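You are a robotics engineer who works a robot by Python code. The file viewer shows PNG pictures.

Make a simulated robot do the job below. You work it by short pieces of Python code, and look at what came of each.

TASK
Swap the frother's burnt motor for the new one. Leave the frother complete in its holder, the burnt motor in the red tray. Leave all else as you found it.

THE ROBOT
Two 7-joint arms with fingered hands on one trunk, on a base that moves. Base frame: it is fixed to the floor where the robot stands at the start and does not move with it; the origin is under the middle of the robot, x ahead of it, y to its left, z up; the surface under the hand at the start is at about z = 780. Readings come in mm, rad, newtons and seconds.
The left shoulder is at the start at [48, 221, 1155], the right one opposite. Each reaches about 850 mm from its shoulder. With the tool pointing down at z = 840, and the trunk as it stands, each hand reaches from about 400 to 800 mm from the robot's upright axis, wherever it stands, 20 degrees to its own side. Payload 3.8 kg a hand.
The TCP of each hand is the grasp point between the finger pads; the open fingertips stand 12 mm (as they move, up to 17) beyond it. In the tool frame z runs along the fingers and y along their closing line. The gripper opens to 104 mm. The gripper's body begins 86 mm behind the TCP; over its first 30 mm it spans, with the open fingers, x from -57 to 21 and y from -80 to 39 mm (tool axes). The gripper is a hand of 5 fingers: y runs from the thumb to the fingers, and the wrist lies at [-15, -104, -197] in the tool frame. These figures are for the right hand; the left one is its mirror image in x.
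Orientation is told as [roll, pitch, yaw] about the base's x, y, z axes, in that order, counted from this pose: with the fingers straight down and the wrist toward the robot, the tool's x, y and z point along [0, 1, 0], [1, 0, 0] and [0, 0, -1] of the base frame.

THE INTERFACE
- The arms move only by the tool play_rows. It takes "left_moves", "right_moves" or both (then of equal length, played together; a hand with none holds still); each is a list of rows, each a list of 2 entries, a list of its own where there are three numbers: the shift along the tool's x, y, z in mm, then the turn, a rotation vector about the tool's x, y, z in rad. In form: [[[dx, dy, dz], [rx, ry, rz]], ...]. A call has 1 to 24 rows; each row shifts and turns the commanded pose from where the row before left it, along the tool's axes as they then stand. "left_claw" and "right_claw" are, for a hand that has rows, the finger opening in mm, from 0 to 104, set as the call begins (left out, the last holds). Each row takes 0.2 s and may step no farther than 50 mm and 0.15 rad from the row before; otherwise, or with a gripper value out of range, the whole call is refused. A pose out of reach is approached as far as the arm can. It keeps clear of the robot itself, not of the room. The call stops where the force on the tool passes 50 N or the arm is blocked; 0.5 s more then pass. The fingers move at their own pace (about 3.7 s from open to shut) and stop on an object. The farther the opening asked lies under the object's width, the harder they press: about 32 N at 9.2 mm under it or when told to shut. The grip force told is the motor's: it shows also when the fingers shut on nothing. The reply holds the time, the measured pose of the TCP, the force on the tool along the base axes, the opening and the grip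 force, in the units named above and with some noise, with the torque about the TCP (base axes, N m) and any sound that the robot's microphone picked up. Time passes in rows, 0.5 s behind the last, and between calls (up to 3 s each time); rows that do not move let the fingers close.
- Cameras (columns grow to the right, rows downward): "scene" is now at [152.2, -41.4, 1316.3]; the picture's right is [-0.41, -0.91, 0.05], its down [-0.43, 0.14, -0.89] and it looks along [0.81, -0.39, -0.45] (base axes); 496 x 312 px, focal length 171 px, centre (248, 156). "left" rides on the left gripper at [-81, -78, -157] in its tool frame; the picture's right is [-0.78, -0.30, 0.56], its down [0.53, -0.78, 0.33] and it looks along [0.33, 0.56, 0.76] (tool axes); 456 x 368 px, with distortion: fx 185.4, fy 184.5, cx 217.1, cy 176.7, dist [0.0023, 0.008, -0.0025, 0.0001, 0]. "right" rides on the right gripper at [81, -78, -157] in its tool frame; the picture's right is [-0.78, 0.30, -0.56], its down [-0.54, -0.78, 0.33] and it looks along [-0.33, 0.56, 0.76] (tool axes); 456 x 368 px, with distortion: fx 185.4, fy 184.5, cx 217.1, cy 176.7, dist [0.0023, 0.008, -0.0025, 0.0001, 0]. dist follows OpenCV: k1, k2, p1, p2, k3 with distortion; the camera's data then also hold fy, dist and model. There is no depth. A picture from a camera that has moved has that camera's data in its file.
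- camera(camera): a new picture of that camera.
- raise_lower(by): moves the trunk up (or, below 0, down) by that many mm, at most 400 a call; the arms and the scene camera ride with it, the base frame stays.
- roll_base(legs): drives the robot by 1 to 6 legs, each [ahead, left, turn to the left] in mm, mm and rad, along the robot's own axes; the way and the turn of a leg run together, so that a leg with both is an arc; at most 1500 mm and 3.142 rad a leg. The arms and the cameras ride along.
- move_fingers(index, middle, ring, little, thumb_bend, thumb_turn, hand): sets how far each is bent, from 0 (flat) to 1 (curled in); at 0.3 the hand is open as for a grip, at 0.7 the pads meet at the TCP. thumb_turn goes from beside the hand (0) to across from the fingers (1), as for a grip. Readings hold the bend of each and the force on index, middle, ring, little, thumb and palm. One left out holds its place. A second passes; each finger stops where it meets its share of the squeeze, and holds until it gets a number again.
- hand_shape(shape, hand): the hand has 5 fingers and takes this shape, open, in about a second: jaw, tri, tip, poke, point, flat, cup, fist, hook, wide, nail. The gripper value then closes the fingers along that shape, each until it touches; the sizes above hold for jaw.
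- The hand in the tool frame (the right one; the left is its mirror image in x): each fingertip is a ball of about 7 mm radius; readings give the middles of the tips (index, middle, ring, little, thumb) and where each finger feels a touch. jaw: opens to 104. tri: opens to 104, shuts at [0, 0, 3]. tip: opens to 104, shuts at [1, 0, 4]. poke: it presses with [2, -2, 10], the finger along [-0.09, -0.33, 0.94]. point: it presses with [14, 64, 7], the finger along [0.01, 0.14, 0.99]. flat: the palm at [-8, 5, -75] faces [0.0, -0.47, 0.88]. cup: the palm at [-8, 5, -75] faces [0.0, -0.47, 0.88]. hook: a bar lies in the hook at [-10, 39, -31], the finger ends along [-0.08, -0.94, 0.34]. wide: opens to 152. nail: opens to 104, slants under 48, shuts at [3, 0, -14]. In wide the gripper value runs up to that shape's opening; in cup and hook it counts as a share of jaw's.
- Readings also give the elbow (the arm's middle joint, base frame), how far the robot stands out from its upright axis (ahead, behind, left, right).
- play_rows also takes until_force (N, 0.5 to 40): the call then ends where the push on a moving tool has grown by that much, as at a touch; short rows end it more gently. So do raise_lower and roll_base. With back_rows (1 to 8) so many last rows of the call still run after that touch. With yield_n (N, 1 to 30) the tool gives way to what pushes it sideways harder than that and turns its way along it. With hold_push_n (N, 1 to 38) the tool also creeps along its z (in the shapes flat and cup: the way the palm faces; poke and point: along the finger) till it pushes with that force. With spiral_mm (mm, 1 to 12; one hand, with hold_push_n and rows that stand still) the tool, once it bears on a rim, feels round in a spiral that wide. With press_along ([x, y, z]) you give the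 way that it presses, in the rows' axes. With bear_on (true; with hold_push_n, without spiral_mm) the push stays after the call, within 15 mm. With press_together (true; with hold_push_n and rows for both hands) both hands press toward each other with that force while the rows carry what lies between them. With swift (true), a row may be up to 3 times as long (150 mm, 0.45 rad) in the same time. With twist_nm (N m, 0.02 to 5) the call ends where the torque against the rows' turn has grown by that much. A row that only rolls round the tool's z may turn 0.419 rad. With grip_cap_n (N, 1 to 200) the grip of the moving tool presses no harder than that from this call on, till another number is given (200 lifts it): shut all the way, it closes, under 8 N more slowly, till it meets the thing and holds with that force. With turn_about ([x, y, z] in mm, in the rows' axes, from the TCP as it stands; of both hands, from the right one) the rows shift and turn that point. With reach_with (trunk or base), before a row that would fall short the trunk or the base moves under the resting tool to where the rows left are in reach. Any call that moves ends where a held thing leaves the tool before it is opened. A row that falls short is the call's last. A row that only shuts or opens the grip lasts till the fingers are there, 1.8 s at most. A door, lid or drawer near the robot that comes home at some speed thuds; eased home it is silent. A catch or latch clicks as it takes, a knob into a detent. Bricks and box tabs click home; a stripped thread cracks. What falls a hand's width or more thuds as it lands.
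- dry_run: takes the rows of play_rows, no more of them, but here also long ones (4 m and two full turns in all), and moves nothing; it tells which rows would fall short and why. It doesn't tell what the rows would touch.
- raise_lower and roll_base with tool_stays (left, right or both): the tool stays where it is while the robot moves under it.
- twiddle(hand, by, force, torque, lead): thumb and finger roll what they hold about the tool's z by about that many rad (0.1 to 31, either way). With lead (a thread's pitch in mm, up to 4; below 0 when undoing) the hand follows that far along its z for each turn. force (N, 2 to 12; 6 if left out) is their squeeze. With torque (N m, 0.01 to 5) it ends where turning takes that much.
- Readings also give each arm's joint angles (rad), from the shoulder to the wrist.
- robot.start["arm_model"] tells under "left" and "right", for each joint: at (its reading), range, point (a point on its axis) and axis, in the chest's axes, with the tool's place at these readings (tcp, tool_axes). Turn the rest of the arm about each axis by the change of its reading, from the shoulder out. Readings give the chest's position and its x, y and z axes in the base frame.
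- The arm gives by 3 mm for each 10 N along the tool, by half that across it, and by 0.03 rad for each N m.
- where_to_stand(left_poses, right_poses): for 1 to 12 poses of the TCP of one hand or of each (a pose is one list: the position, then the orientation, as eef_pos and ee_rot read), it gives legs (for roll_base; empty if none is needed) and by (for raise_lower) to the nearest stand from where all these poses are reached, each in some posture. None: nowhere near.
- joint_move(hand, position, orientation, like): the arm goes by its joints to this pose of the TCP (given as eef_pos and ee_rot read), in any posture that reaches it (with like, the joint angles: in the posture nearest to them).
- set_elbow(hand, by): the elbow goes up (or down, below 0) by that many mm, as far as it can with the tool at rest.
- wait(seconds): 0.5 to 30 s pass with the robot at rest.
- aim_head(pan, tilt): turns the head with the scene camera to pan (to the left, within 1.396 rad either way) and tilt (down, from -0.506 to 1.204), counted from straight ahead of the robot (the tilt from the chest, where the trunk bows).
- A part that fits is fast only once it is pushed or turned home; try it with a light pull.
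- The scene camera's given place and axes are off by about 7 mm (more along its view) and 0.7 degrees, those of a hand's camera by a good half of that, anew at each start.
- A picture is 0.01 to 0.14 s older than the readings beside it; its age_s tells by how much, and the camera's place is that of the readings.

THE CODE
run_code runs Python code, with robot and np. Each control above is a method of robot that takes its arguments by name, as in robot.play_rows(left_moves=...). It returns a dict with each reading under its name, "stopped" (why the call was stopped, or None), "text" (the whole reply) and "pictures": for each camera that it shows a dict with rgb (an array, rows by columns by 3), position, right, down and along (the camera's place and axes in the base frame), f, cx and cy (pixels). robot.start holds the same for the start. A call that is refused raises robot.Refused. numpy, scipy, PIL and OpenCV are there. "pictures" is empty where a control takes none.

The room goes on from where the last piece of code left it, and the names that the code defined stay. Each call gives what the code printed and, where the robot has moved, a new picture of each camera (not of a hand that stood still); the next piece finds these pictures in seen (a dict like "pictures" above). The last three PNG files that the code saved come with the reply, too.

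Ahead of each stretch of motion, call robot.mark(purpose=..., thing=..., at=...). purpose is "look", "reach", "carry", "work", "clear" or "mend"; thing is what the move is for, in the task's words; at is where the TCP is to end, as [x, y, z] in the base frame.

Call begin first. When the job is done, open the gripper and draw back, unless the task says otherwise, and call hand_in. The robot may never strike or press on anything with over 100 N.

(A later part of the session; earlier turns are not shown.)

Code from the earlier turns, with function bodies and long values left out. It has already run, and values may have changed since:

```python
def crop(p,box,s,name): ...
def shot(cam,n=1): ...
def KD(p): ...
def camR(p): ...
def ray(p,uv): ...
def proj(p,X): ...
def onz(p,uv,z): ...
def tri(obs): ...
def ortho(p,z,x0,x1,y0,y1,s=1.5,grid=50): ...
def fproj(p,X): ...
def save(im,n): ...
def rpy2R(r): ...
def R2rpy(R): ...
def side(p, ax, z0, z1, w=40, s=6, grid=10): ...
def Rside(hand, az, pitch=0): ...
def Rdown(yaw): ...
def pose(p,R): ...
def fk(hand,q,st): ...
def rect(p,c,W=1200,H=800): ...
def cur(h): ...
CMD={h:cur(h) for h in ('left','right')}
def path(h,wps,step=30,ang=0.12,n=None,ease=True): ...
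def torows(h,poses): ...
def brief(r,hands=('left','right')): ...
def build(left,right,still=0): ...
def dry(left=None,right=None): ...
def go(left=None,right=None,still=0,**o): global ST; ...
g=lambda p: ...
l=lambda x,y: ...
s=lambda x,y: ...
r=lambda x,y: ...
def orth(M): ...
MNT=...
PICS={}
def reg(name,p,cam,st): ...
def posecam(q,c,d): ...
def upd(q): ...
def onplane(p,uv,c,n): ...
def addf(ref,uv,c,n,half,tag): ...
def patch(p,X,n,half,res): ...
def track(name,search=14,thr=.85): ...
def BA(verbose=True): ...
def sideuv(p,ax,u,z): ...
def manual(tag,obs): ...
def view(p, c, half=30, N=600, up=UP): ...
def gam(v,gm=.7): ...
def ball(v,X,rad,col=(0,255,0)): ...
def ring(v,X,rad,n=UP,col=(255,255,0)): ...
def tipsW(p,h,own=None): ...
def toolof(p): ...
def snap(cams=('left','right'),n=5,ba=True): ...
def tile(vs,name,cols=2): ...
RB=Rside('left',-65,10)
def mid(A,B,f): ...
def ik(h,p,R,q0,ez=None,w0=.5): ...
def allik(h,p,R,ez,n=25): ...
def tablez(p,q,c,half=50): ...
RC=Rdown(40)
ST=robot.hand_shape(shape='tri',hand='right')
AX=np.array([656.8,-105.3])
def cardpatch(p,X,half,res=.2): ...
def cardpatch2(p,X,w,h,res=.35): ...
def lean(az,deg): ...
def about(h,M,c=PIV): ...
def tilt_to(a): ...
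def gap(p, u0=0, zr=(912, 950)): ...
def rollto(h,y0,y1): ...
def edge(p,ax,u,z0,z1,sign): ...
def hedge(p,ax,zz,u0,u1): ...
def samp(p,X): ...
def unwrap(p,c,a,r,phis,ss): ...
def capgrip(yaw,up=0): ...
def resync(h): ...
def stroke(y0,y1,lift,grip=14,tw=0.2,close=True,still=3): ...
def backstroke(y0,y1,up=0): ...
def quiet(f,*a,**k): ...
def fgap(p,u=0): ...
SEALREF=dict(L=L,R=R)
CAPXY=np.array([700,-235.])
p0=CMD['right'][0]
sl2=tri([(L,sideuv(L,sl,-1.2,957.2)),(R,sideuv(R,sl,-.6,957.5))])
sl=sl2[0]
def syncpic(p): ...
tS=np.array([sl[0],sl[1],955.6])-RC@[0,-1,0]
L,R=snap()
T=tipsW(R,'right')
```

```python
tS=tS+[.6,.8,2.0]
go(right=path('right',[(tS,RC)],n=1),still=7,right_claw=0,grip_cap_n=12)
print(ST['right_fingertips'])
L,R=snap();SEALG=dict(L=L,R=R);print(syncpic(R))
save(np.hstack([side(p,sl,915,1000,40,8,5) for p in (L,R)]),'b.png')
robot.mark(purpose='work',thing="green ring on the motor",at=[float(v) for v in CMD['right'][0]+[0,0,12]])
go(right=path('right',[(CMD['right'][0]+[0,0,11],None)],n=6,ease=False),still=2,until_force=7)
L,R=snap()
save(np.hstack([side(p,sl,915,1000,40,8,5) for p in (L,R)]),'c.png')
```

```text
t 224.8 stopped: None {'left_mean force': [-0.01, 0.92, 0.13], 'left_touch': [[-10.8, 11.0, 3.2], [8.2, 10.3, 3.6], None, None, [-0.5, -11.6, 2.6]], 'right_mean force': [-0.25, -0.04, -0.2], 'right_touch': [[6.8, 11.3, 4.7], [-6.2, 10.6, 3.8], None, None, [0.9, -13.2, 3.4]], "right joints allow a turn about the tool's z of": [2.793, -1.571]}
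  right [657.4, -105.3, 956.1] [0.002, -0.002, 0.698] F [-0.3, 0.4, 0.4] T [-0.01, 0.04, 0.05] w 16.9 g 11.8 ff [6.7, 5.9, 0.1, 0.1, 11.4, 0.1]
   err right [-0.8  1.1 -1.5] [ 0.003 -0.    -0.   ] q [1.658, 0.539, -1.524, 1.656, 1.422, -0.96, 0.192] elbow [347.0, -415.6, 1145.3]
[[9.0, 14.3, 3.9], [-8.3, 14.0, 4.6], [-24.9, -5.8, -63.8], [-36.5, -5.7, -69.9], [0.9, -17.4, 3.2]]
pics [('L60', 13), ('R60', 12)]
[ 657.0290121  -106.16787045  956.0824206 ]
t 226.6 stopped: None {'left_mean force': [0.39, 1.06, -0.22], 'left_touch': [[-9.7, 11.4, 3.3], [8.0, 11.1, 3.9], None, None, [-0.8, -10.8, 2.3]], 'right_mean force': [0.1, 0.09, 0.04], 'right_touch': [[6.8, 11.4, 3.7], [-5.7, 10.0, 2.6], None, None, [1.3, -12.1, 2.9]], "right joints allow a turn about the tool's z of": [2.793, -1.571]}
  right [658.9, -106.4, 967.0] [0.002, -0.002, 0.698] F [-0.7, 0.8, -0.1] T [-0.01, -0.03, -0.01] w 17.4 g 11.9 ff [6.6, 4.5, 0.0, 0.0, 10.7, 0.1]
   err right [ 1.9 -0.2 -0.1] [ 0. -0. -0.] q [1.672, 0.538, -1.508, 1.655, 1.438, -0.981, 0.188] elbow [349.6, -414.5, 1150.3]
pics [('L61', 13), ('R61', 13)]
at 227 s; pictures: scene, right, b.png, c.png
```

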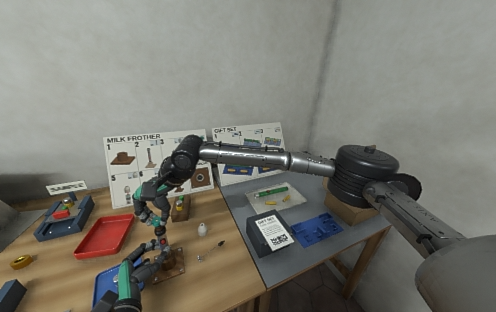

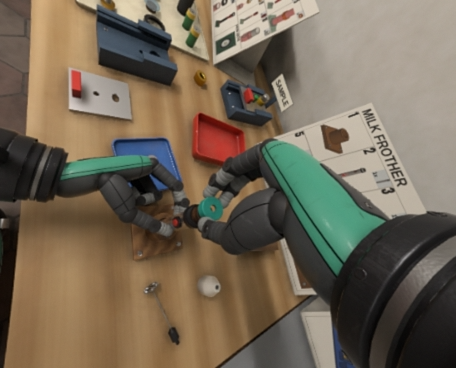

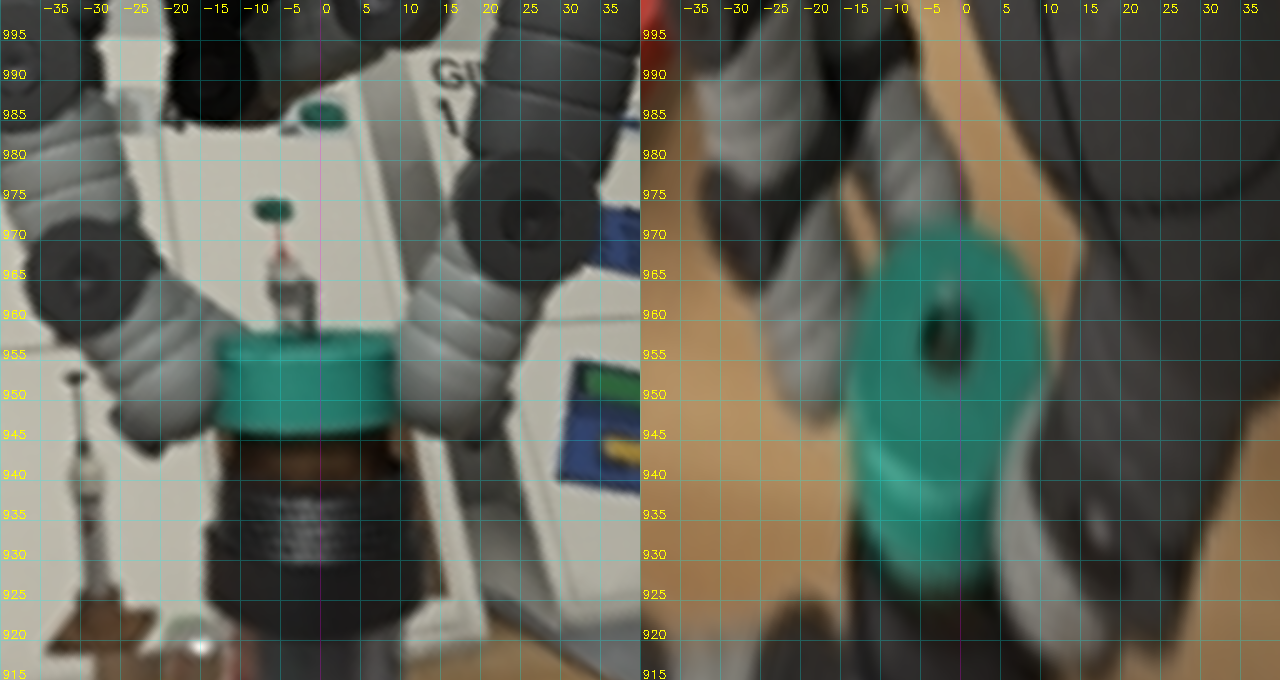

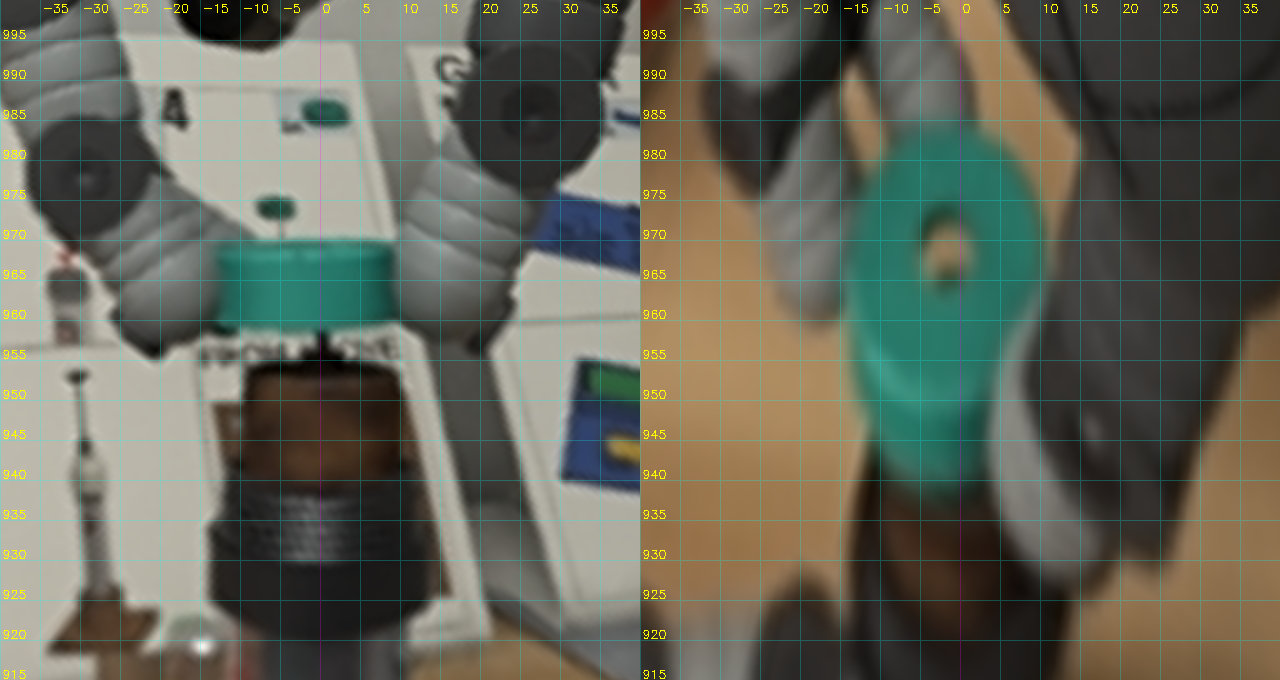

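```python
p0=CMD['right'][0];PARK=np.array([685,-255,880.])
pr=path('right',[(p0+[0,0,16],RC),(p0+[8,-50,20],RC),([680,-225,930],RC),(PARK,RC)],step=17)
robot.mark(purpose='carry',thing="green ring on the motor",at=[float(v) for v in PARK])
resync('left')
go(right=pr,left=path('left',[(CMD['left'][0]+[0,0,-1.2],None)],n=1))
RM=Rdown(-30)
l0=CMD['left'][0]
def leftway(): 
    l0=CMD['left'][0]
    return path('left',[(l0-42*RB[:,2]+[0,0,5],mid(RB,RM,.08)),([635,-55,960],mid(RB,RM,.6)),([650,-92,988],mid(RB,RM,.93)),([656.5,-106.5,980],RM)],step=16,ang=.12)
pl=leftway();print(len(pl))
dry(left=pl+[(np.array([656.5,-106.5,953]),RM),(np.array([656.5,-106.5,990]),RM),(np.array([860,25,880]),Rdown(-20)),(np.array([870,30,803]),Rdown(-20)),(np.array([685,13,850]),RM)][:24-len(pl)])
```

```text
t 230.2 stopped: None {'left_touch': [[-9.7, 11.6, 3.1], [7.7, 10.5, 4.0], None, None, [-1.0, -10.9, 3.2]], 'right_touch': [[6.5, 10.0, 4.1], [-5.2, 9.2, 2.8], None, None, [0.9, -13.4, 3.1]], "left joints allow a turn about the tool's z of": [0.175, -2.618], "right joints allow a turn about the tool's z of": [2.793, -1.047]}
  left [655.1, -102.5, 865.9] [-1.397, 0.0, 0.437] F [0.3, 0.6, -0.3] T [0.04, 0.06, -0.01] w 14.5 g 27.9 ff [13.0, 12.9, 0.0, 0.0, 25.5, 0.0]
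  right [685.1, -255.2, 880.3] [-0.006, -0.003, 0.701] F [0.8, 0.2, -1.1] T [-0.01, 0.0, -0.03] w 16.7 g 11.6 ff [6.7, 4.7, 0.1, 0.0, 11.1, 0.0]
   err left [-0.  -0.4 -1.1] [ 0.001 -0.    -0.   ] q [0.07, 0.368, -0.572, 1.946, -0.775, -0.497, 2.52] elbow [270.3, 286.5, 877.2]
   err right [ 0.1 -0.2  0.3] [-0.003 -0.006  0.003] q [1.477, 0.717, -1.475, 1.429, 1.602, -0.869, -0.328] elbow [305.5, -451.8, 1104.7]
19
every row is in reach
left fingertips at the last pose, as now bent (base frame): [[692.0, -4.0, 847.0], [701.0, 12.0, 846.0], [693.0, 36.0, 915.0], [698.0, 47.0, 921.0], [670.0, 19.0, 847.0]]
at 230 s; pictures: scene, right
```

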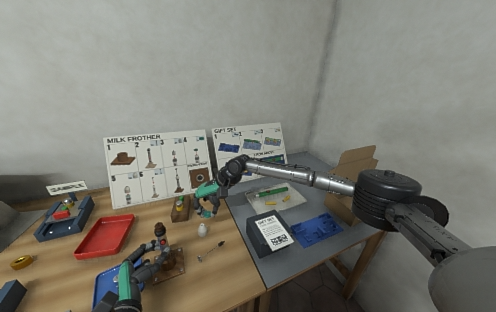

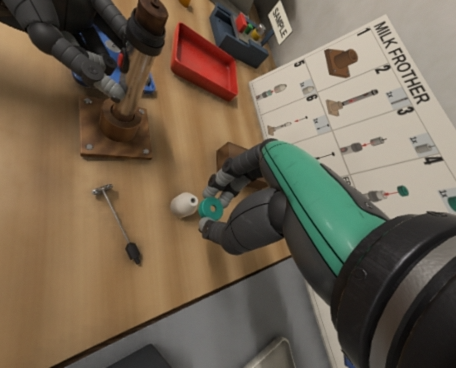

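```python
L,R=snap();MOTREF=dict(L=L,R=R)
save(np.hstack([side(p,sl,915,985,25,10,5) for p in (L,R)]),'b.png')
robot.mark(purpose='clear',thing="frother's handle",at=[637,-65,878])
go(left=[],still=1,left_claw=40);resync('left')
robot.mark(purpose='reach',thing="burnt motor",at=[656.5,-106.5,953])
go(left=leftway(),right=path('right',[([690,-245,880],Rdown(60))],n=8))
L,R,S=snap(('left','right','scene'))
save(np.hstack([side(p,sl,905,1000,28,8,5) for p in (L,R,S)]),'c.png')
```

```text
pics [('L62', 17), ('R62', 18)]
t 232.0 stopped: None {'left_mean force': [-0.16, 0.25, -0.07], 'right_mean force': [-0.07, 0.12, -0.02], 'right_touch': [[5.9, 10.6, 4.1], [-6.2, 9.8, 3.8], None, None, [0.6, -12.7, 2.8]], "left joints allow a turn about the tool's z of": [0.175, -2.618]}
  left [655.0, -102.8, 866.1] [-1.4, 0.001, 0.438] F [-0.2, 0.2, -1.1] T [-0.01, 0.01, 0.02] w 39.9 g 0.0 ff [0.0, 0.1, 0.1, 0.0, 0.0, 0.0]
   err left [-0.1 -0.7 -0.9] [-0.002 -0.001  0.001] q [0.07, 0.367, -0.572, 1.944, -0.777, -0.496, 2.522] elbow [268.2, 286.8, 877.5]
t 236.3 stopped: None {'right_touch': [[6.6, 11.6, 4.4], [-6.0, 10.2, 4.2], None, None, [0.9, -13.2, 2.8]], "left joints allow a turn about the tool's z of": [2.618, -2.618], "right joints allow a turn about the tool's z of": [2.094, -0.698]}
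  left [654.1, -104.4, 980.8] [0.002, 0.003, -0.526] F [-0.4, 0.2, 0.1] T [-0.02, -0.01, 0.01] w 39.9 g 0.1 ff [0.0, 0.0, 0.0, 0.1, 0.1, 0.0]
  right [690.9, -246.8, 880.0] [-0.005, -0.003, 1.049] F [-0.1, 0.8, 0.6] T [0.0, -0.02, 0.0] w 16.6 g 11.7 ff [7.9, 4.8, 0.0, 0.0, 11.4, 0.0]
   err left [-2.4  2.1  0.8] [ 0.003  0.002 -0.002] q [1.335, 0.564, -1.101, 1.89, 0.836, -1.511, 0.873] elbow [512.6, 265.4, 1074.8]
   err right [ 0.9 -1.8  0. ] [ 0.    -0.006  0.002] q [1.456, 0.597, -1.401, 1.208, 1.838, -1.052, -0.848] elbow [331.6, -425.6, 1098.0]
pics [('L63', 21), ('R63', 14), ('S63', 16)]
at 236 s; pictures: scene, right, left, b.png, c.png
```

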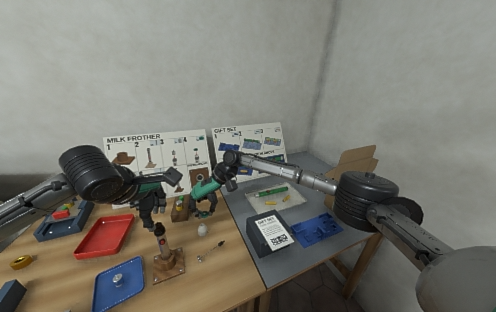

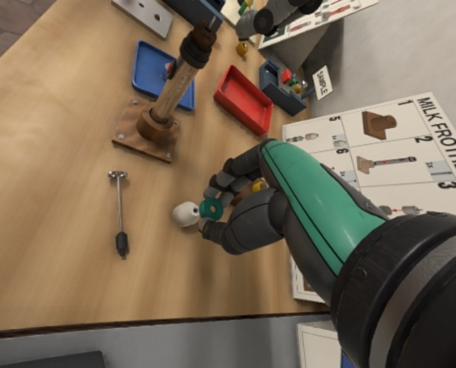

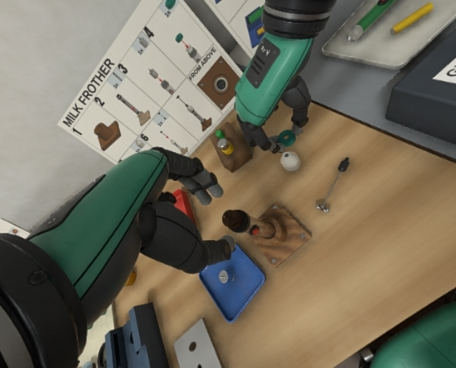

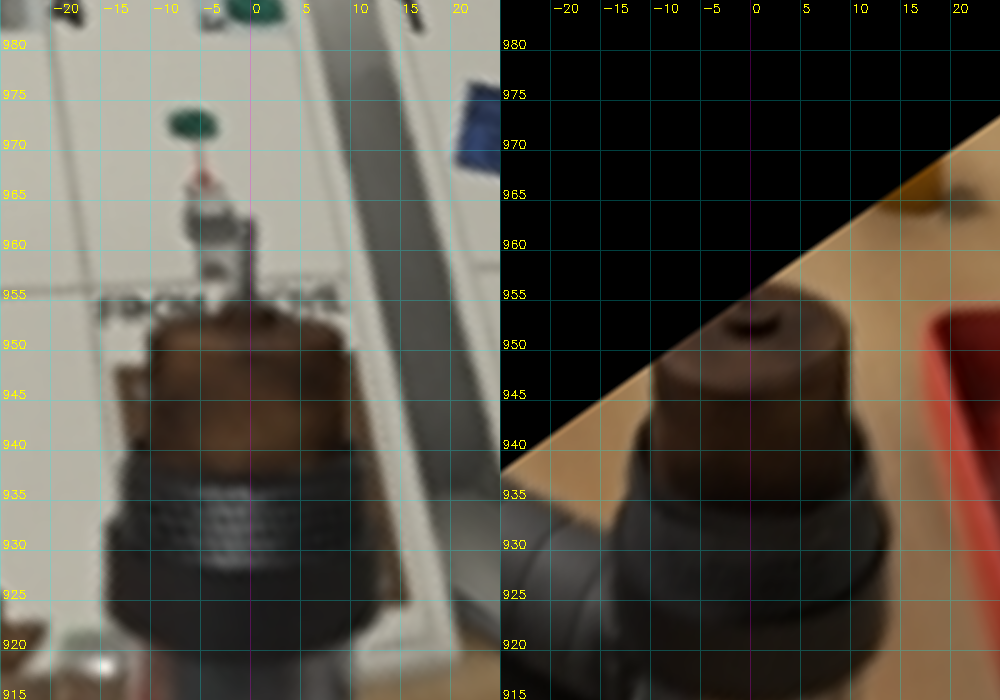

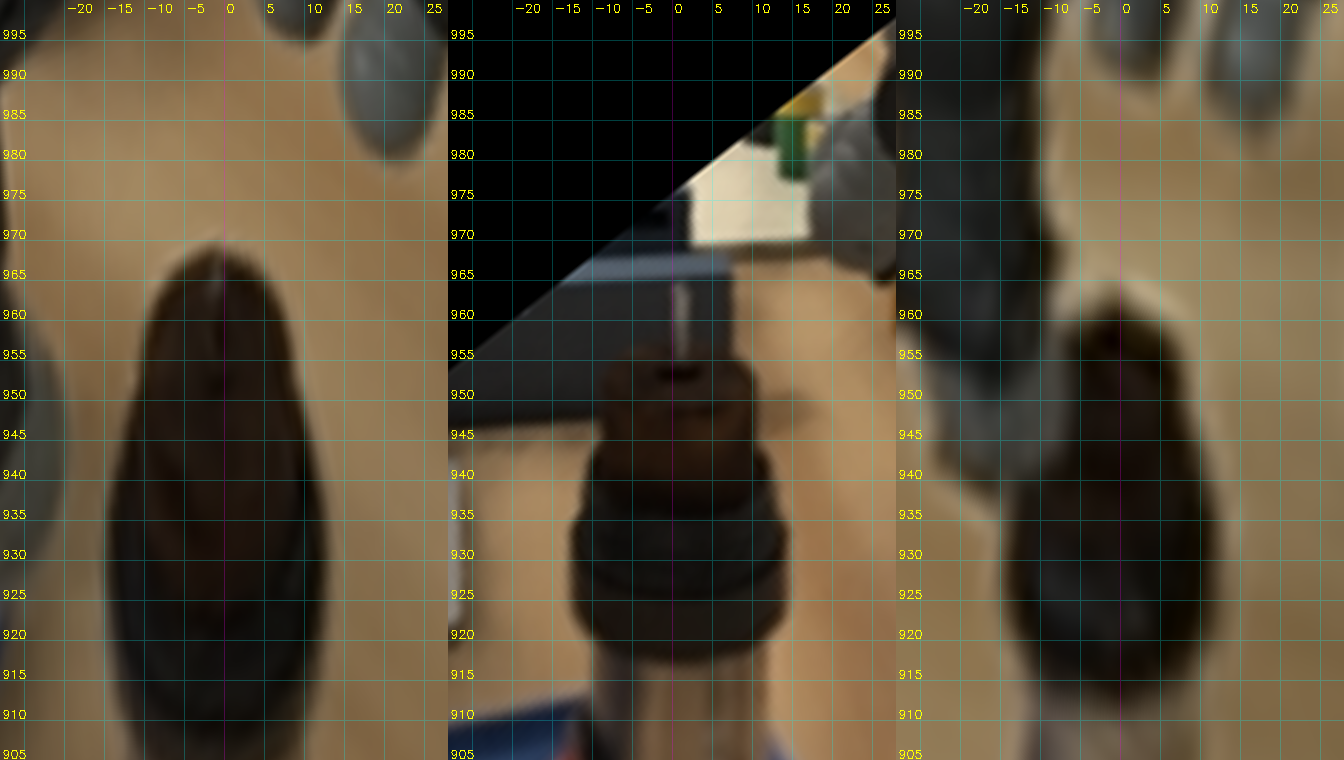

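```python
mt=tri([(L,sideuv(L,sl,-1.0,966)),(R,sideuv(R,sl,1.0,964))]);print(mt);mt=mt[0];MOTREF['R2']=R;MOTREF['tip']=mt
print(toolof(L)[0]-CMD['left'][0])
offL=np.array([-2,1.8,0.3])
tM=np.array([mt[0],mt[1],951.7])-RM@[0,-.8,0]-offL
go(left=path('left',[(tM,RM)],n=5),left_claw=27)
L,R=snap();T=tipsW(L,'left');print(T[[0,1,4]],(T[0]+T[1]+2*T[4])/4)
save(gam(dict(rgb=np.hstack([side(p,mt,915,990,40,8,5) for p in (L,R)])),.6)['rgb'],'c.png')
```

```text
(array([ 658.5, -106.3,  963.1]), [0.1, 0.1])
[-1.88188596  1.31867046  0.52411561]
t 237.7 stopped: None {'right_touch': [[5.6, 10.3, 3.7], [-6.1, 9.2, 3.4], None, None, [1.2, -12.8, 3.4]], "left joints allow a turn about the tool's z of": [2.443, -2.618]}
  left [659.0, -107.8, 951.8] [0.001, 0.002, -0.526] F [0.3, 0.5, 0.8] T [0.0, 0.01, 0.01] w 25.9 g 0.0 ff [0.0, 0.1, 0.0, 0.1, 0.0, 0.0]
   err left [-2.2  0.7  0.4] [ 0.002  0.001 -0.002] q [1.288, 0.562, -1.129, 1.868, 0.784, -1.454, 0.873] elbow [509.8, 264.8, 1065.0]
pics [('L64', 22), ('R64', 13)]
[[ 672.78998718 -126.07619238  946.27015021]
 [ 681.59077032 -109.68069     947.00752249]
 [ 641.73628502  -96.89144694  948.04447129]] [ 659.46333188 -107.38494406  947.34165382]
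at 238 s; pictures: scene, left, c.png
```

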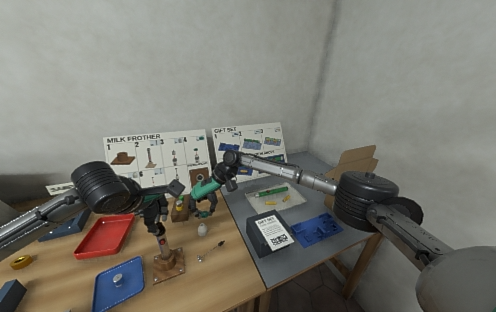

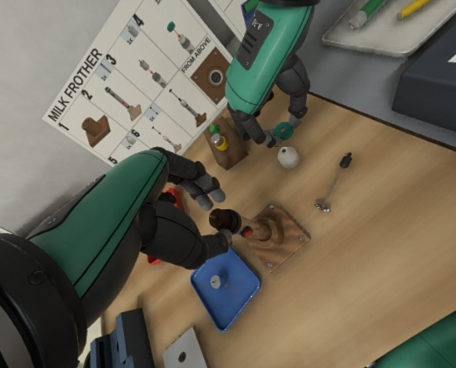

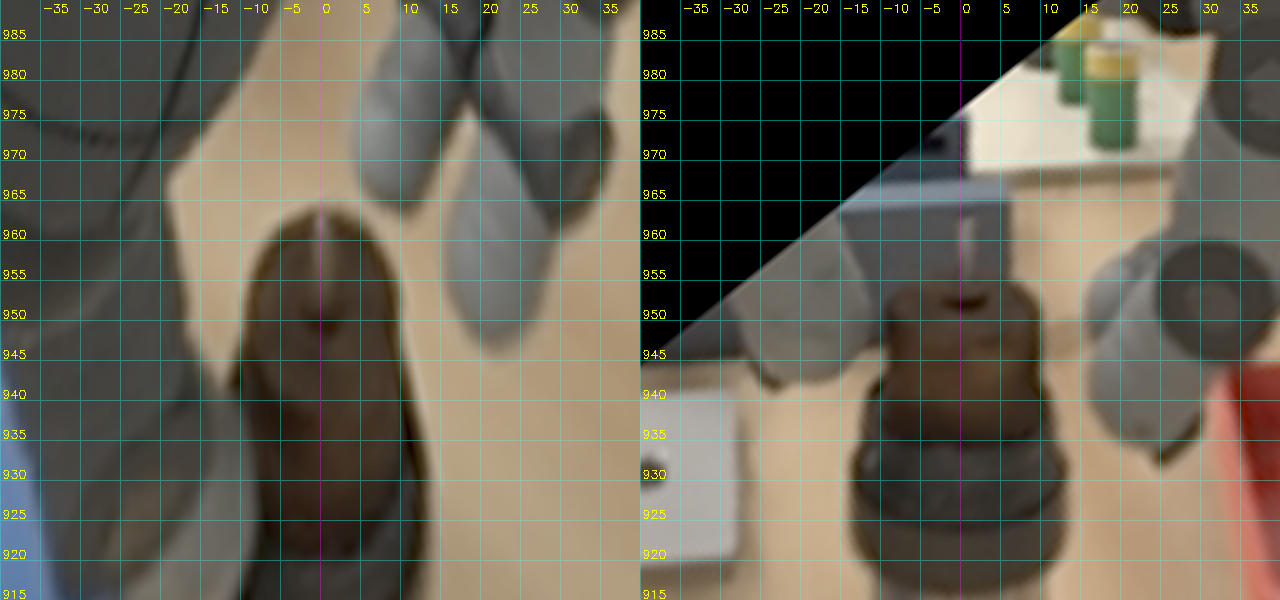

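```python
tM=tM+[-.6,.7,.7]
go(left=path('left',[(tM,RM)],n=1),still=7,left_claw=0,grip_cap_n=12);print(ST['left_fingertips'])
L,R=snap();MOTG=dict(L=L,R=R,p=syncpic(L));print(MOTG['p'])
robot.mark(purpose='carry',thing="burnt motor",at=[880,28,805])
go(left=path('left',[(CMD['left'][0]+[0,0,10],None)],n=4,ease=False),still=2,until_force=6)
L,R=snap()
save(gam(dict(rgb=np.hstack([side(p,mt,905,990,40,8,5) for p in (L,R)])),.6)['rgb'],'c.png')
```

```text
t 239.8 stopped: None {'left_mean force': [-0.17, 0.24, 0.09], 'left_touch': [[-7.2, 8.0, 4.3], [5.6, 8.7, 3.8], None, None, [0.2, -8.7, 3.2]], 'right_mean force': [-0.05, -0.17, 0.13], 'right_touch': [[5.4, 11.2, 3.8], [-6.0, 10.3, 3.6], None, None, [1.6, -12.7, 3.1]], "left joints allow a turn about the tool's z of": [2.618, -2.618]}
  left [659.3, -107.9, 953.2] [0.001, 0.002, -0.526] F [0.2, 0.9, 0.1] T [0.02, -0.01, -0.03] w 10.6 g 11.3 ff [5.2, 5.8, 0.0, 0.0, 11.5, 0.0]
   err left [-1.3 -0.1  1.1] [ 0.002  0.001 -0.002] q [1.288, 0.564, -1.127, 1.871, 0.785, -1.456, 0.873] elbow [509.8, 264.8, 1065.0]
[[-9.2, 12.1, 3.9], [9.1, 13.9, 3.6], [24.8, -6.1, -63.3], [37.5, -6.6, -70.0], [1.1, -14.2, 2.4]]
pics [('L65', 21), ('R65', 13)]
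[ 659.43358272 -107.49010796  952.8268985 ]
t 241.2 stopped: None {'left_mean force': [0.07, 0.18, -0.35], 'left_touch': [[-6.9, 9.8, 3.7], [5.5, 9.6, 4.4], None, None, [1.0, -8.5, 3.2]], 'right_mean force': [-0.08, -0.09, 0.14], 'right_touch': [[5.7, 10.7, 4.2], [-5.8, 10.2, 4.1], None, None, [1.9, -12.6, 2.9]], "left joints allow a turn about the tool's z of": [2.443, -2.618]}
  left [659.6, -106.8, 961.5] [0.001, 0.002, -0.526] F [-1.0, 0.5, -1.0] T [0.0, -0.02, -0.03] w 11.0 g 11.5 ff [5.6, 5.6, 0.1, 0.0, 11.3, 0.0]
   err left [ 0.2  0.7 -1.3] [-0.     0.    -0.001] q [1.304, 0.56, -1.115, 1.871, 0.801, -1.475, 0.867] elbow [512.0, 267.3, 1066.2]
pics [('L66', 22), ('R66', 13)]
at 241 s; pictures: scene, left, c.png
```

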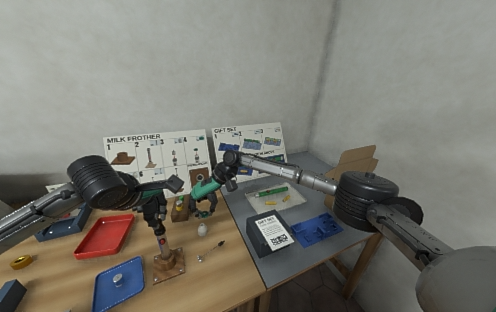

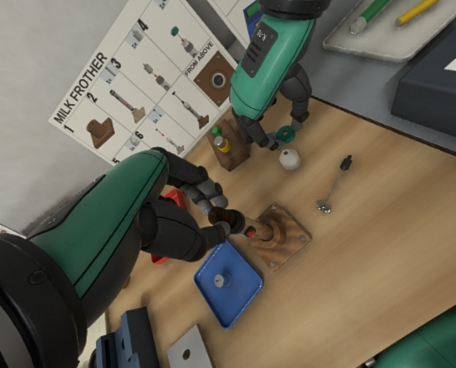

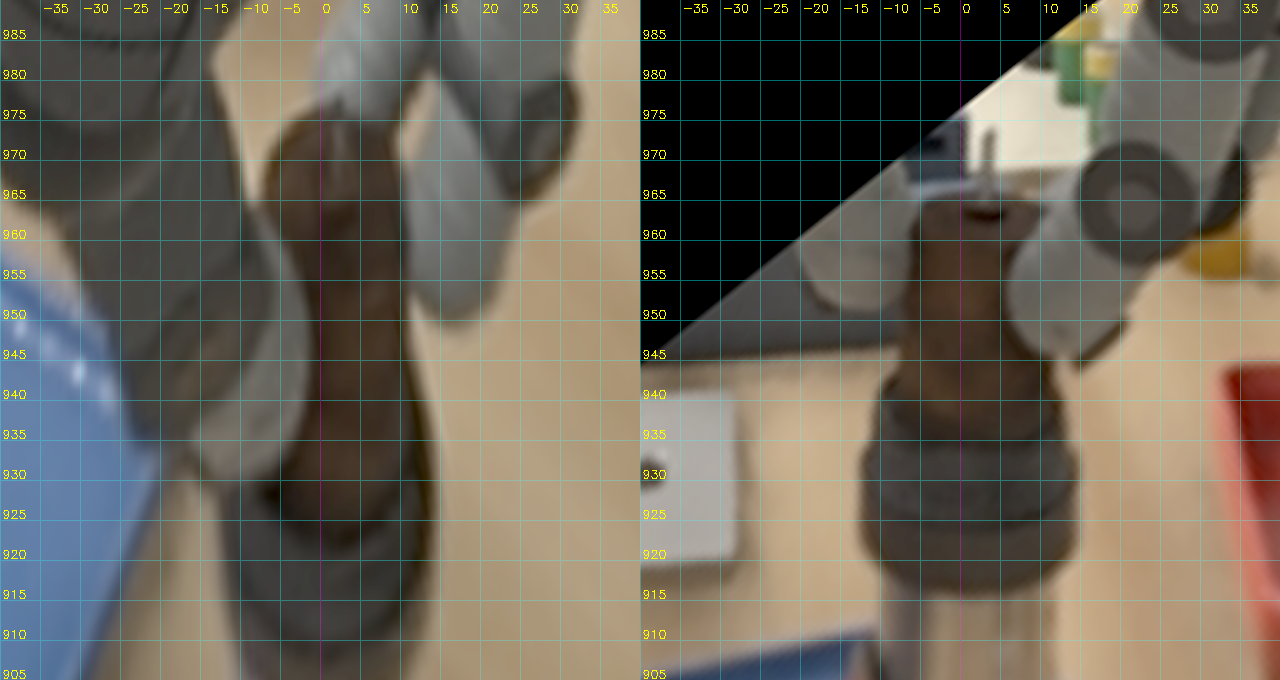

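```python
go(left=path('left',[(CMD['left'][0]+[0,0,20],None)],n=4))
L,R=snap();SOCK=dict(L=L,R=R)
save(gam(dict(rgb=np.hstack([side(p,mt,905,990,40,8,5) for p in (L,R)])),.5)['rgb'],'c.png')
RT=Rdown(-18)
go(left=path('left',[([700,-80,990],mid(RM,RT,.2)),([850,15,900],mid(RM,RT,.9)),([880,30,835],RT)],step=25))
L,S=snap(('left','scene'))
save(np.hstack([ortho(p,783,780,1000,-80,140,3,20) for p in (L,S)]),'a.png')
```

```text
t 242.5 stopped: None {'left_touch': [[-7.2, 9.1, 3.0], [6.0, 7.4, 4.2], None, None, [1.5, -8.6, 3.0]], 'right_touch': [[6.4, 10.9, 3.5], [-5.9, 9.3, 4.7], None, None, [0.1, -12.8, 3.0]], "left joints allow a turn about the tool's z of": [2.443, -2.618]}
  left [659.1, -108.2, 981.6] [0.001, 0.002, -0.526] F [0.6, -0.8, 1.3] T [-0.03, 0.01, 0.0] w 11.0 g 11.7 ff [5.6, 5.6, 0.0, 0.0, 11.3, 0.0]
   err left [-0.3 -0.7 -1.2] [-0.     0.    -0.001] q [1.332, 0.548, -1.093, 1.864, 0.829, -1.508, 0.859] elbow [514.1, 267.1, 1077.4]
pics [('L67', 21), ('R67', 13)]
t 246.1 stopped: None {'left_touch': [[-7.2, 8.2, 4.1], [6.6, 9.7, 3.2], None, None, [0.2, -8.8, 2.9]], 'right_touch': [[6.3, 10.6, 4.0], [-5.9, 9.9, 4.5], None, None, [0.9, -12.9, 2.3]], "left joints allow a turn about the tool's z of": [0.698, -1.047]}
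  left [878.7, 31.8, 834.9] [0.001, 0.003, -0.317] F [0.0, -0.1, -0.5] T [0.02, 0.0, 0.01] w 11.8 g 11.8 ff [5.6, 5.7, 0.0, 0.1, 11.7, 0.0]
   err left [-1.3  1.8 -0.1] [ 0.002  0.003 -0.003] q [1.241, 0.506, -1.073, 0.99, 0.859, -0.955, 0.407] elbow [507.1, 251.9, 1049.5]
pics [('L68', 4), ('S68', 20)]
at 246 s; pictures: scene, left, c.png, a.png
```

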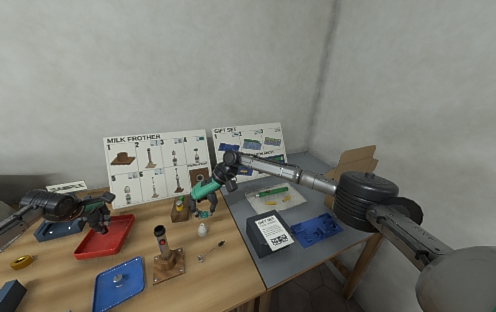

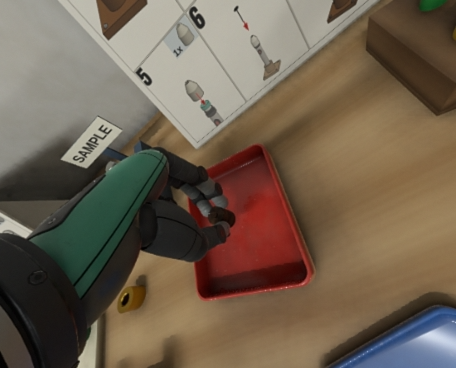

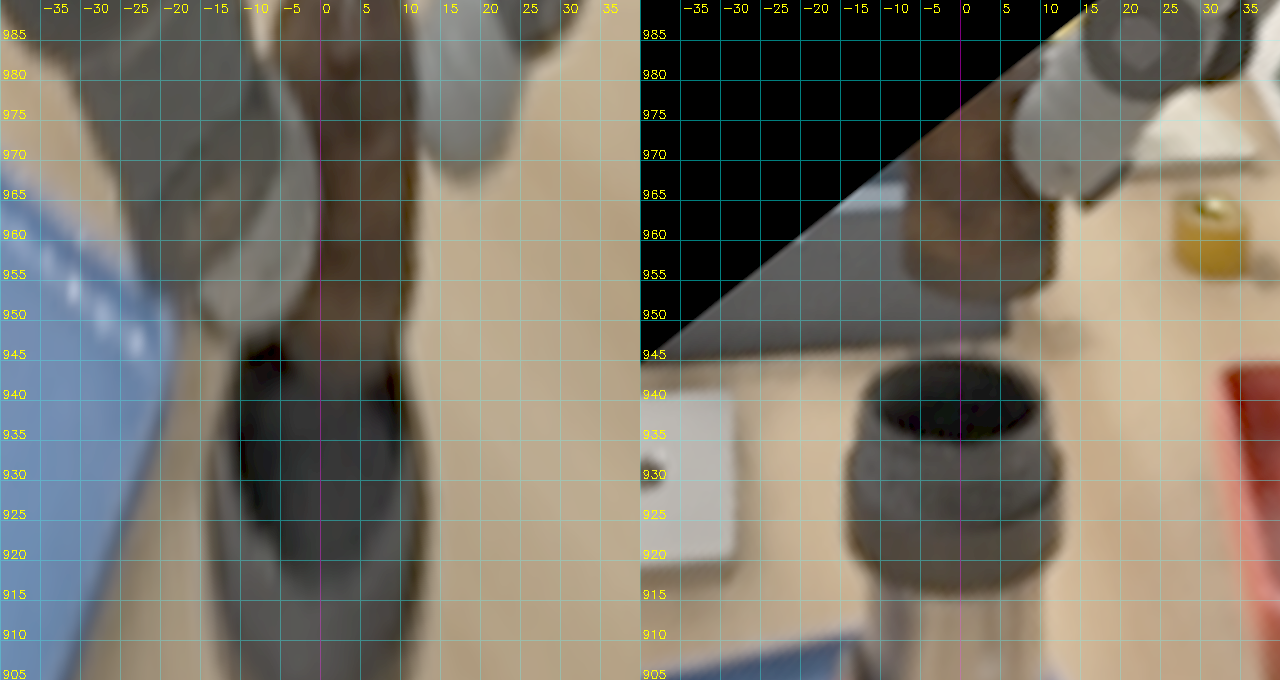

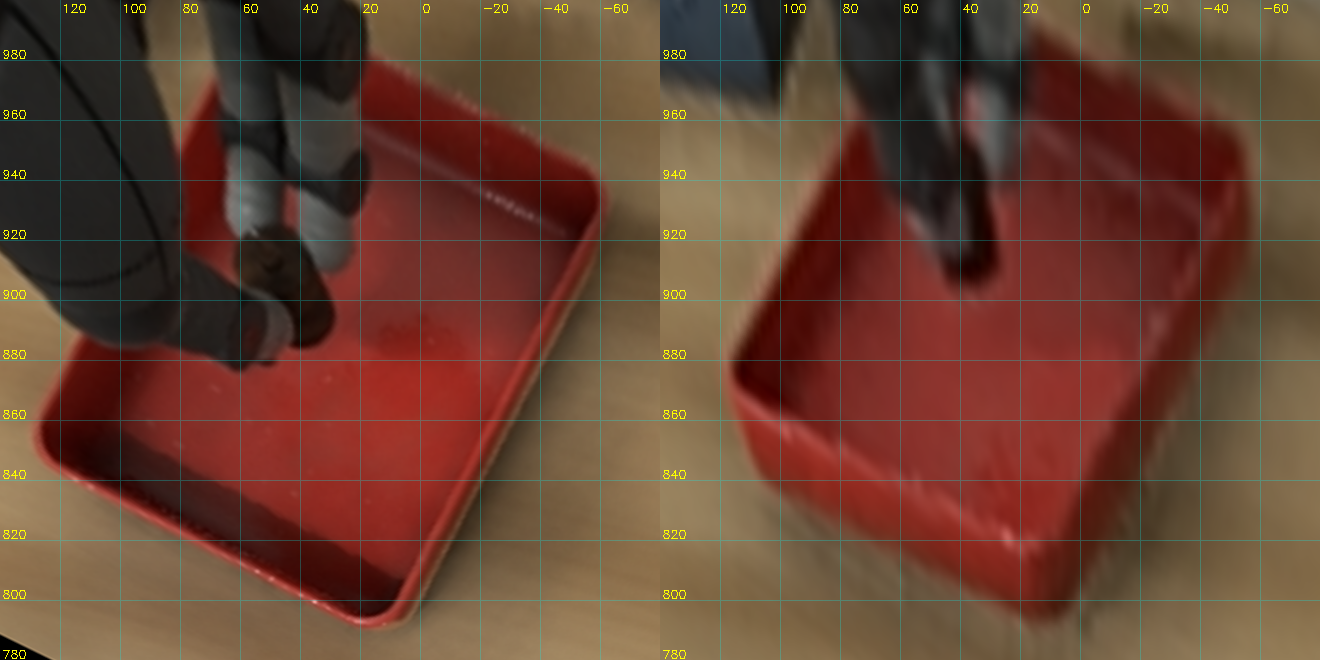

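```python
l0=CMD['left'][0]
ps=[(np.array([880,30,z]),RT) for z in (830,825,820,816,814,812.5,811,809.5,808,806.5,805,803.5,802)]
go(left=ps,until_force=2.5)
if ST['stopped']:
    robot.mark(purpose='clear',thing="burnt motor",at=[878,31,850])
    go(left=[],still=1,left_claw=36);resync('left')
    robot.mark(purpose='reach',thing="new motor",at=[685,13,807])
    l0=CMD['left'][0];RN=Rdown(-15)
    pl=path('left',[(l0+[0,0,38],RT),([790,24,872],RN),([700,15,860],RN),([686,13,842],RN)],step=22)
    print([(p+Rr@MNT['left'][0]).round() for p,Rr in pl])
```

```text
t 248.9 stopped: stopped in row 11 (left hand): the force on the tool changed by as much as was asked; the commanded pose now lies on the row's line, as far along as the tool got {'left_touch': [[-5.2, 7.5, 4.0], [6.9, 9.6, 3.6], None, None, [1.0, -9.2, 3.3]], 'right_touch': [[5.6, 10.9, 4.3], [-5.7, 10.4, 4.3], None, None, [0.7, -13.0, 2.6]], "left joints allow a turn about the tool's z of": [0.524, -1.047], 'stopped in row 11 (left hand)': "the force on the tool changed by as much as was asked; the commanded pose now lies on the row's line, as far along as the tool got"}
  left [879.1, 30.1, 808.3] [0.001, 0.002, -0.317] F [-0.3, -0.3, 1.0] T [-0.02, -0.01, -0.02] w 9.8 g 12.0 ff [7.1, 6.5, 0.0, 0.1, 11.5, 0.0]
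   err left [-0.9  0.1  6.3] [ 0.002  0.002 -0.003] q [1.213, 0.475, -1.075, 0.925, 0.846, -0.895, 0.389] elbow [505.6, 242.4, 1041.1]
t 250.6 stopped: None {'left_mean force': [0.0, 0.03, 0.43], 'right_mean force': [-0.12, -0.06, 0.0], 'right_touch': [[6.0, 11.2, 3.2], [-5.8, 9.9, 4.0], None, None, [0.2, -12.9, 3.1]], "left joints allow a turn about the tool's z of": [0.524, -1.047]}
  left [879.8, 31.7, 808.5] [0.001, 0.002, -0.317] F [0.1, 0.6, -1.5] T [-0.01, 0.01, -0.04] w 36.4 g 0.0 ff [0.1, 0.1, 0.0, 0.1, 0.0, 0.0]
   err left [0.7 1.6 0.2] [0. 0. 0.] q [1.21, 0.478, -1.075, 0.934, 0.845, -0.897, 0.394] elbow [503.2, 247.1, 1042.6]
[array([782., -22., 980.]), array([782., -22., 995.]), array([ 781.,  -22., 1005.]), array([ 772.,  -24., 1013.]), array([ 754.,  -27., 1021.]), array([ 729.,  -29., 1026.]), array([ 704.,  -33., 1029.]), array([ 682.,  -35., 1029.]), array([ 660.,  -37., 1028.]), array([ 639.,  -39., 1025.]), array([ 621.,  -41., 1022.]), array([ 607.,  -43., 1018.]), array([ 597.,  -44., 1011.]), array([590., -45., 999.])]
at 251 s; pictures: scene, left
```

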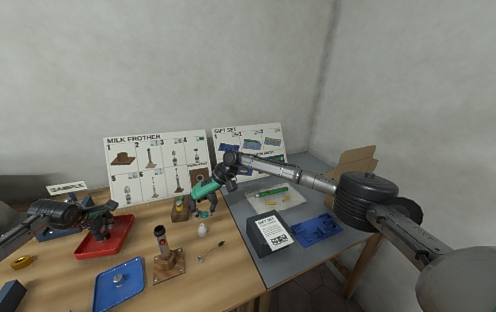

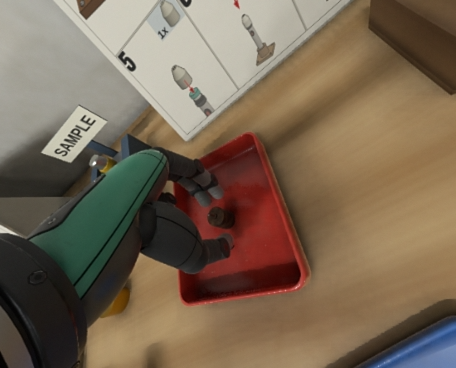

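```python
go(left=pl)
L,R,S=snap(('left','right','scene'))
nm=np.array([686,13,808.])
tile([view(p,nm,25,420) for p in (L,S,PICS['R41'],PICS['R33'],PICS['L62'],PICS['R5'])],'a.png',3)
```

```text
t 253.9 stopped: None {'right_touch': [[6.0, 10.9, 3.5], [-6.3, 10.3, 3.8], None, None, [0.9, -12.6, 3.4]], "left joints allow a turn about the tool's z of": [3.665, -2.094]}
  left [685.3, 12.2, 842.1] [-0.001, -0.001, -0.26] F [0.0, 0.0, 0.1] T [-0.02, 0.0, 0.01] w 36.7 g 0.1 ff [0.1, 0.0, 0.1, 0.0, 0.0, 0.0]
   err left [-0.7 -0.8  0.1] [-0.001 -0.001  0.002] q [0.997, 0.852, -1.11, 1.951, 0.576, -1.283, 1.04] elbow [454.8, 353.9, 1030.3]
pics [('L69', 8), ('R69', 13), ('S69', 20)]
at 254 s; pictures: scene, left, a.png
```

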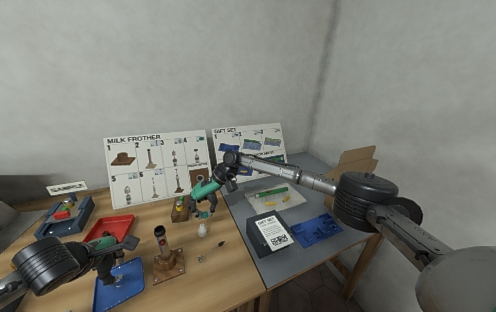

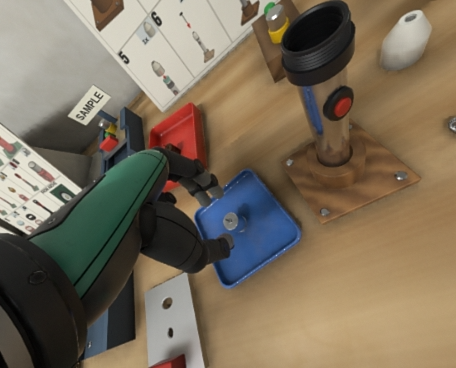

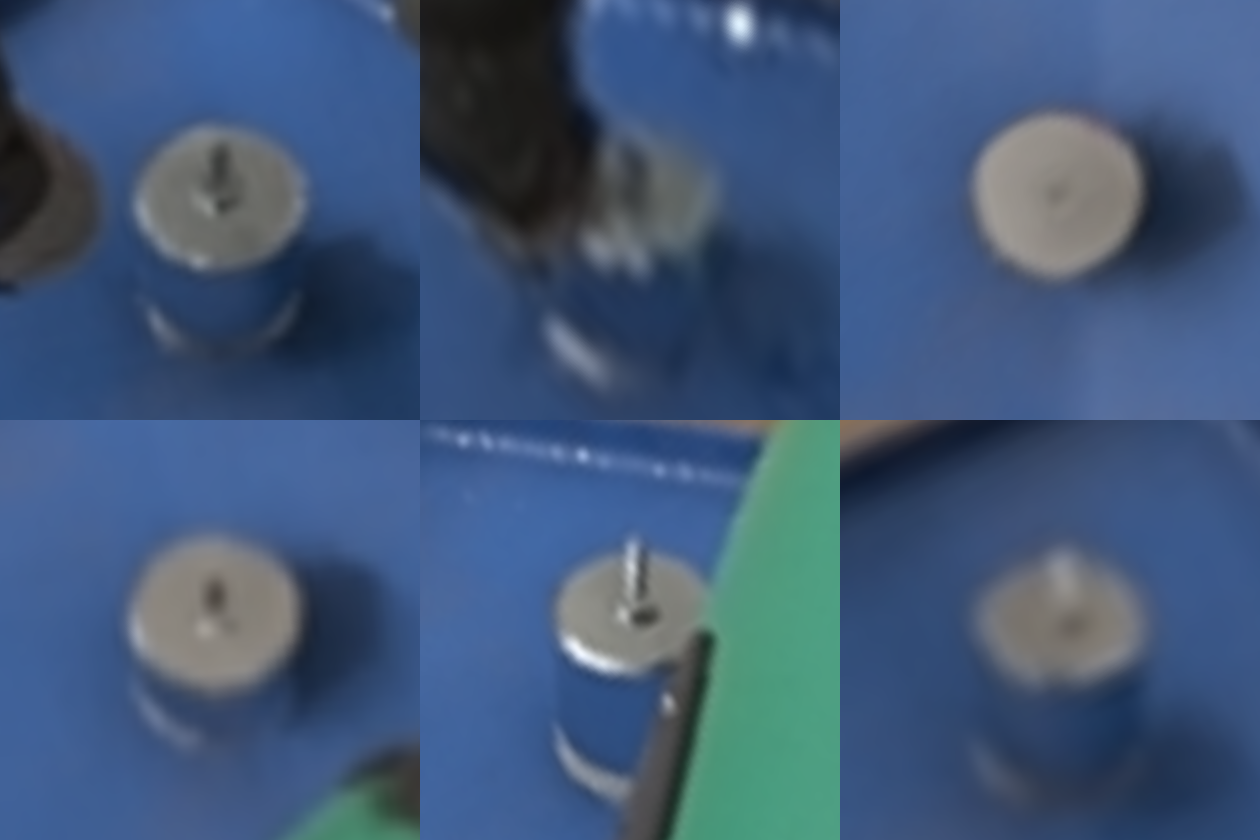

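```python
vs=[view(p,nm,25,420) for p in (L,S,PICS['R41'],PICS['R33'],PICS['L62'],PICS['R5'])]
x=tri([(vs[0],(220,197)),(vs[2],(217,194)),(vs[3],(215,195)),(vs[4],(218,192)),(vs[5],(221,202))]);print(x);nm=x[0]
print(toolof(L)[0]-CMD['left'][0]);SOCK2=dict(L=L,R=R)
tN=nm+[0,0,-1.2]-RN@[0,-.3,0]-np.array([-.8,0,0.2])
go(left=path('left',[(tN,RN)],n=6),left_claw=27)
L,=snap(('left',));T=tipsW(L,'left');print(T[[0,1,4]],(T[0]+T[1]+2*T[4])/4)
v=view(L,nm,35,700);[ball(v,T[i],7) for i in (0,1,4)];ring(v,nm,10);tile([v,gam(view(SOCK2['L'],[657,-106,935],25,700),.5)],'a.png')
```

```text
(array([687.9,  12.9, 808.7]), [0.1, 0.7, 0.1, 0.7, 0.4])
[-0.12814544 -1.83601673  0.07856012]
t 255.5 stopped: None {'right_touch': [[5.5, 11.1, 3.8], [-6.5, 9.7, 4.4], None, None, [1.3, -13.1, 3.3]], "left joints allow a turn about the tool's z of": [3.491, -2.269]}
  left [689.2, 11.8, 806.8] [-0.003, -0.001, -0.261] F [-0.6, -0.5, 0.6] T [-0.01, 0.04, 0.01] w 27.3 g 0.0 ff [0.0, 0.0, 0.0, 0.0, 0.0, 0.1]
   err left [ 0.2 -1.  -0.5] [-0.003 -0.     0.001] q [0.948, 0.829, -1.133, 1.885, 0.517, -1.211, 1.045] elbow [451.1, 348.3, 1020.1]
pics [('L70', 7)]
[[708.51759698  -3.58292285 803.34995899]
 [712.65939592  13.52781118 803.5181329 ]
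 [669.62563804  16.71053906 804.81656498]] [690.10706724  10.84149161 804.12530546]
at 256 s; pictures: scene, left, a.png
```

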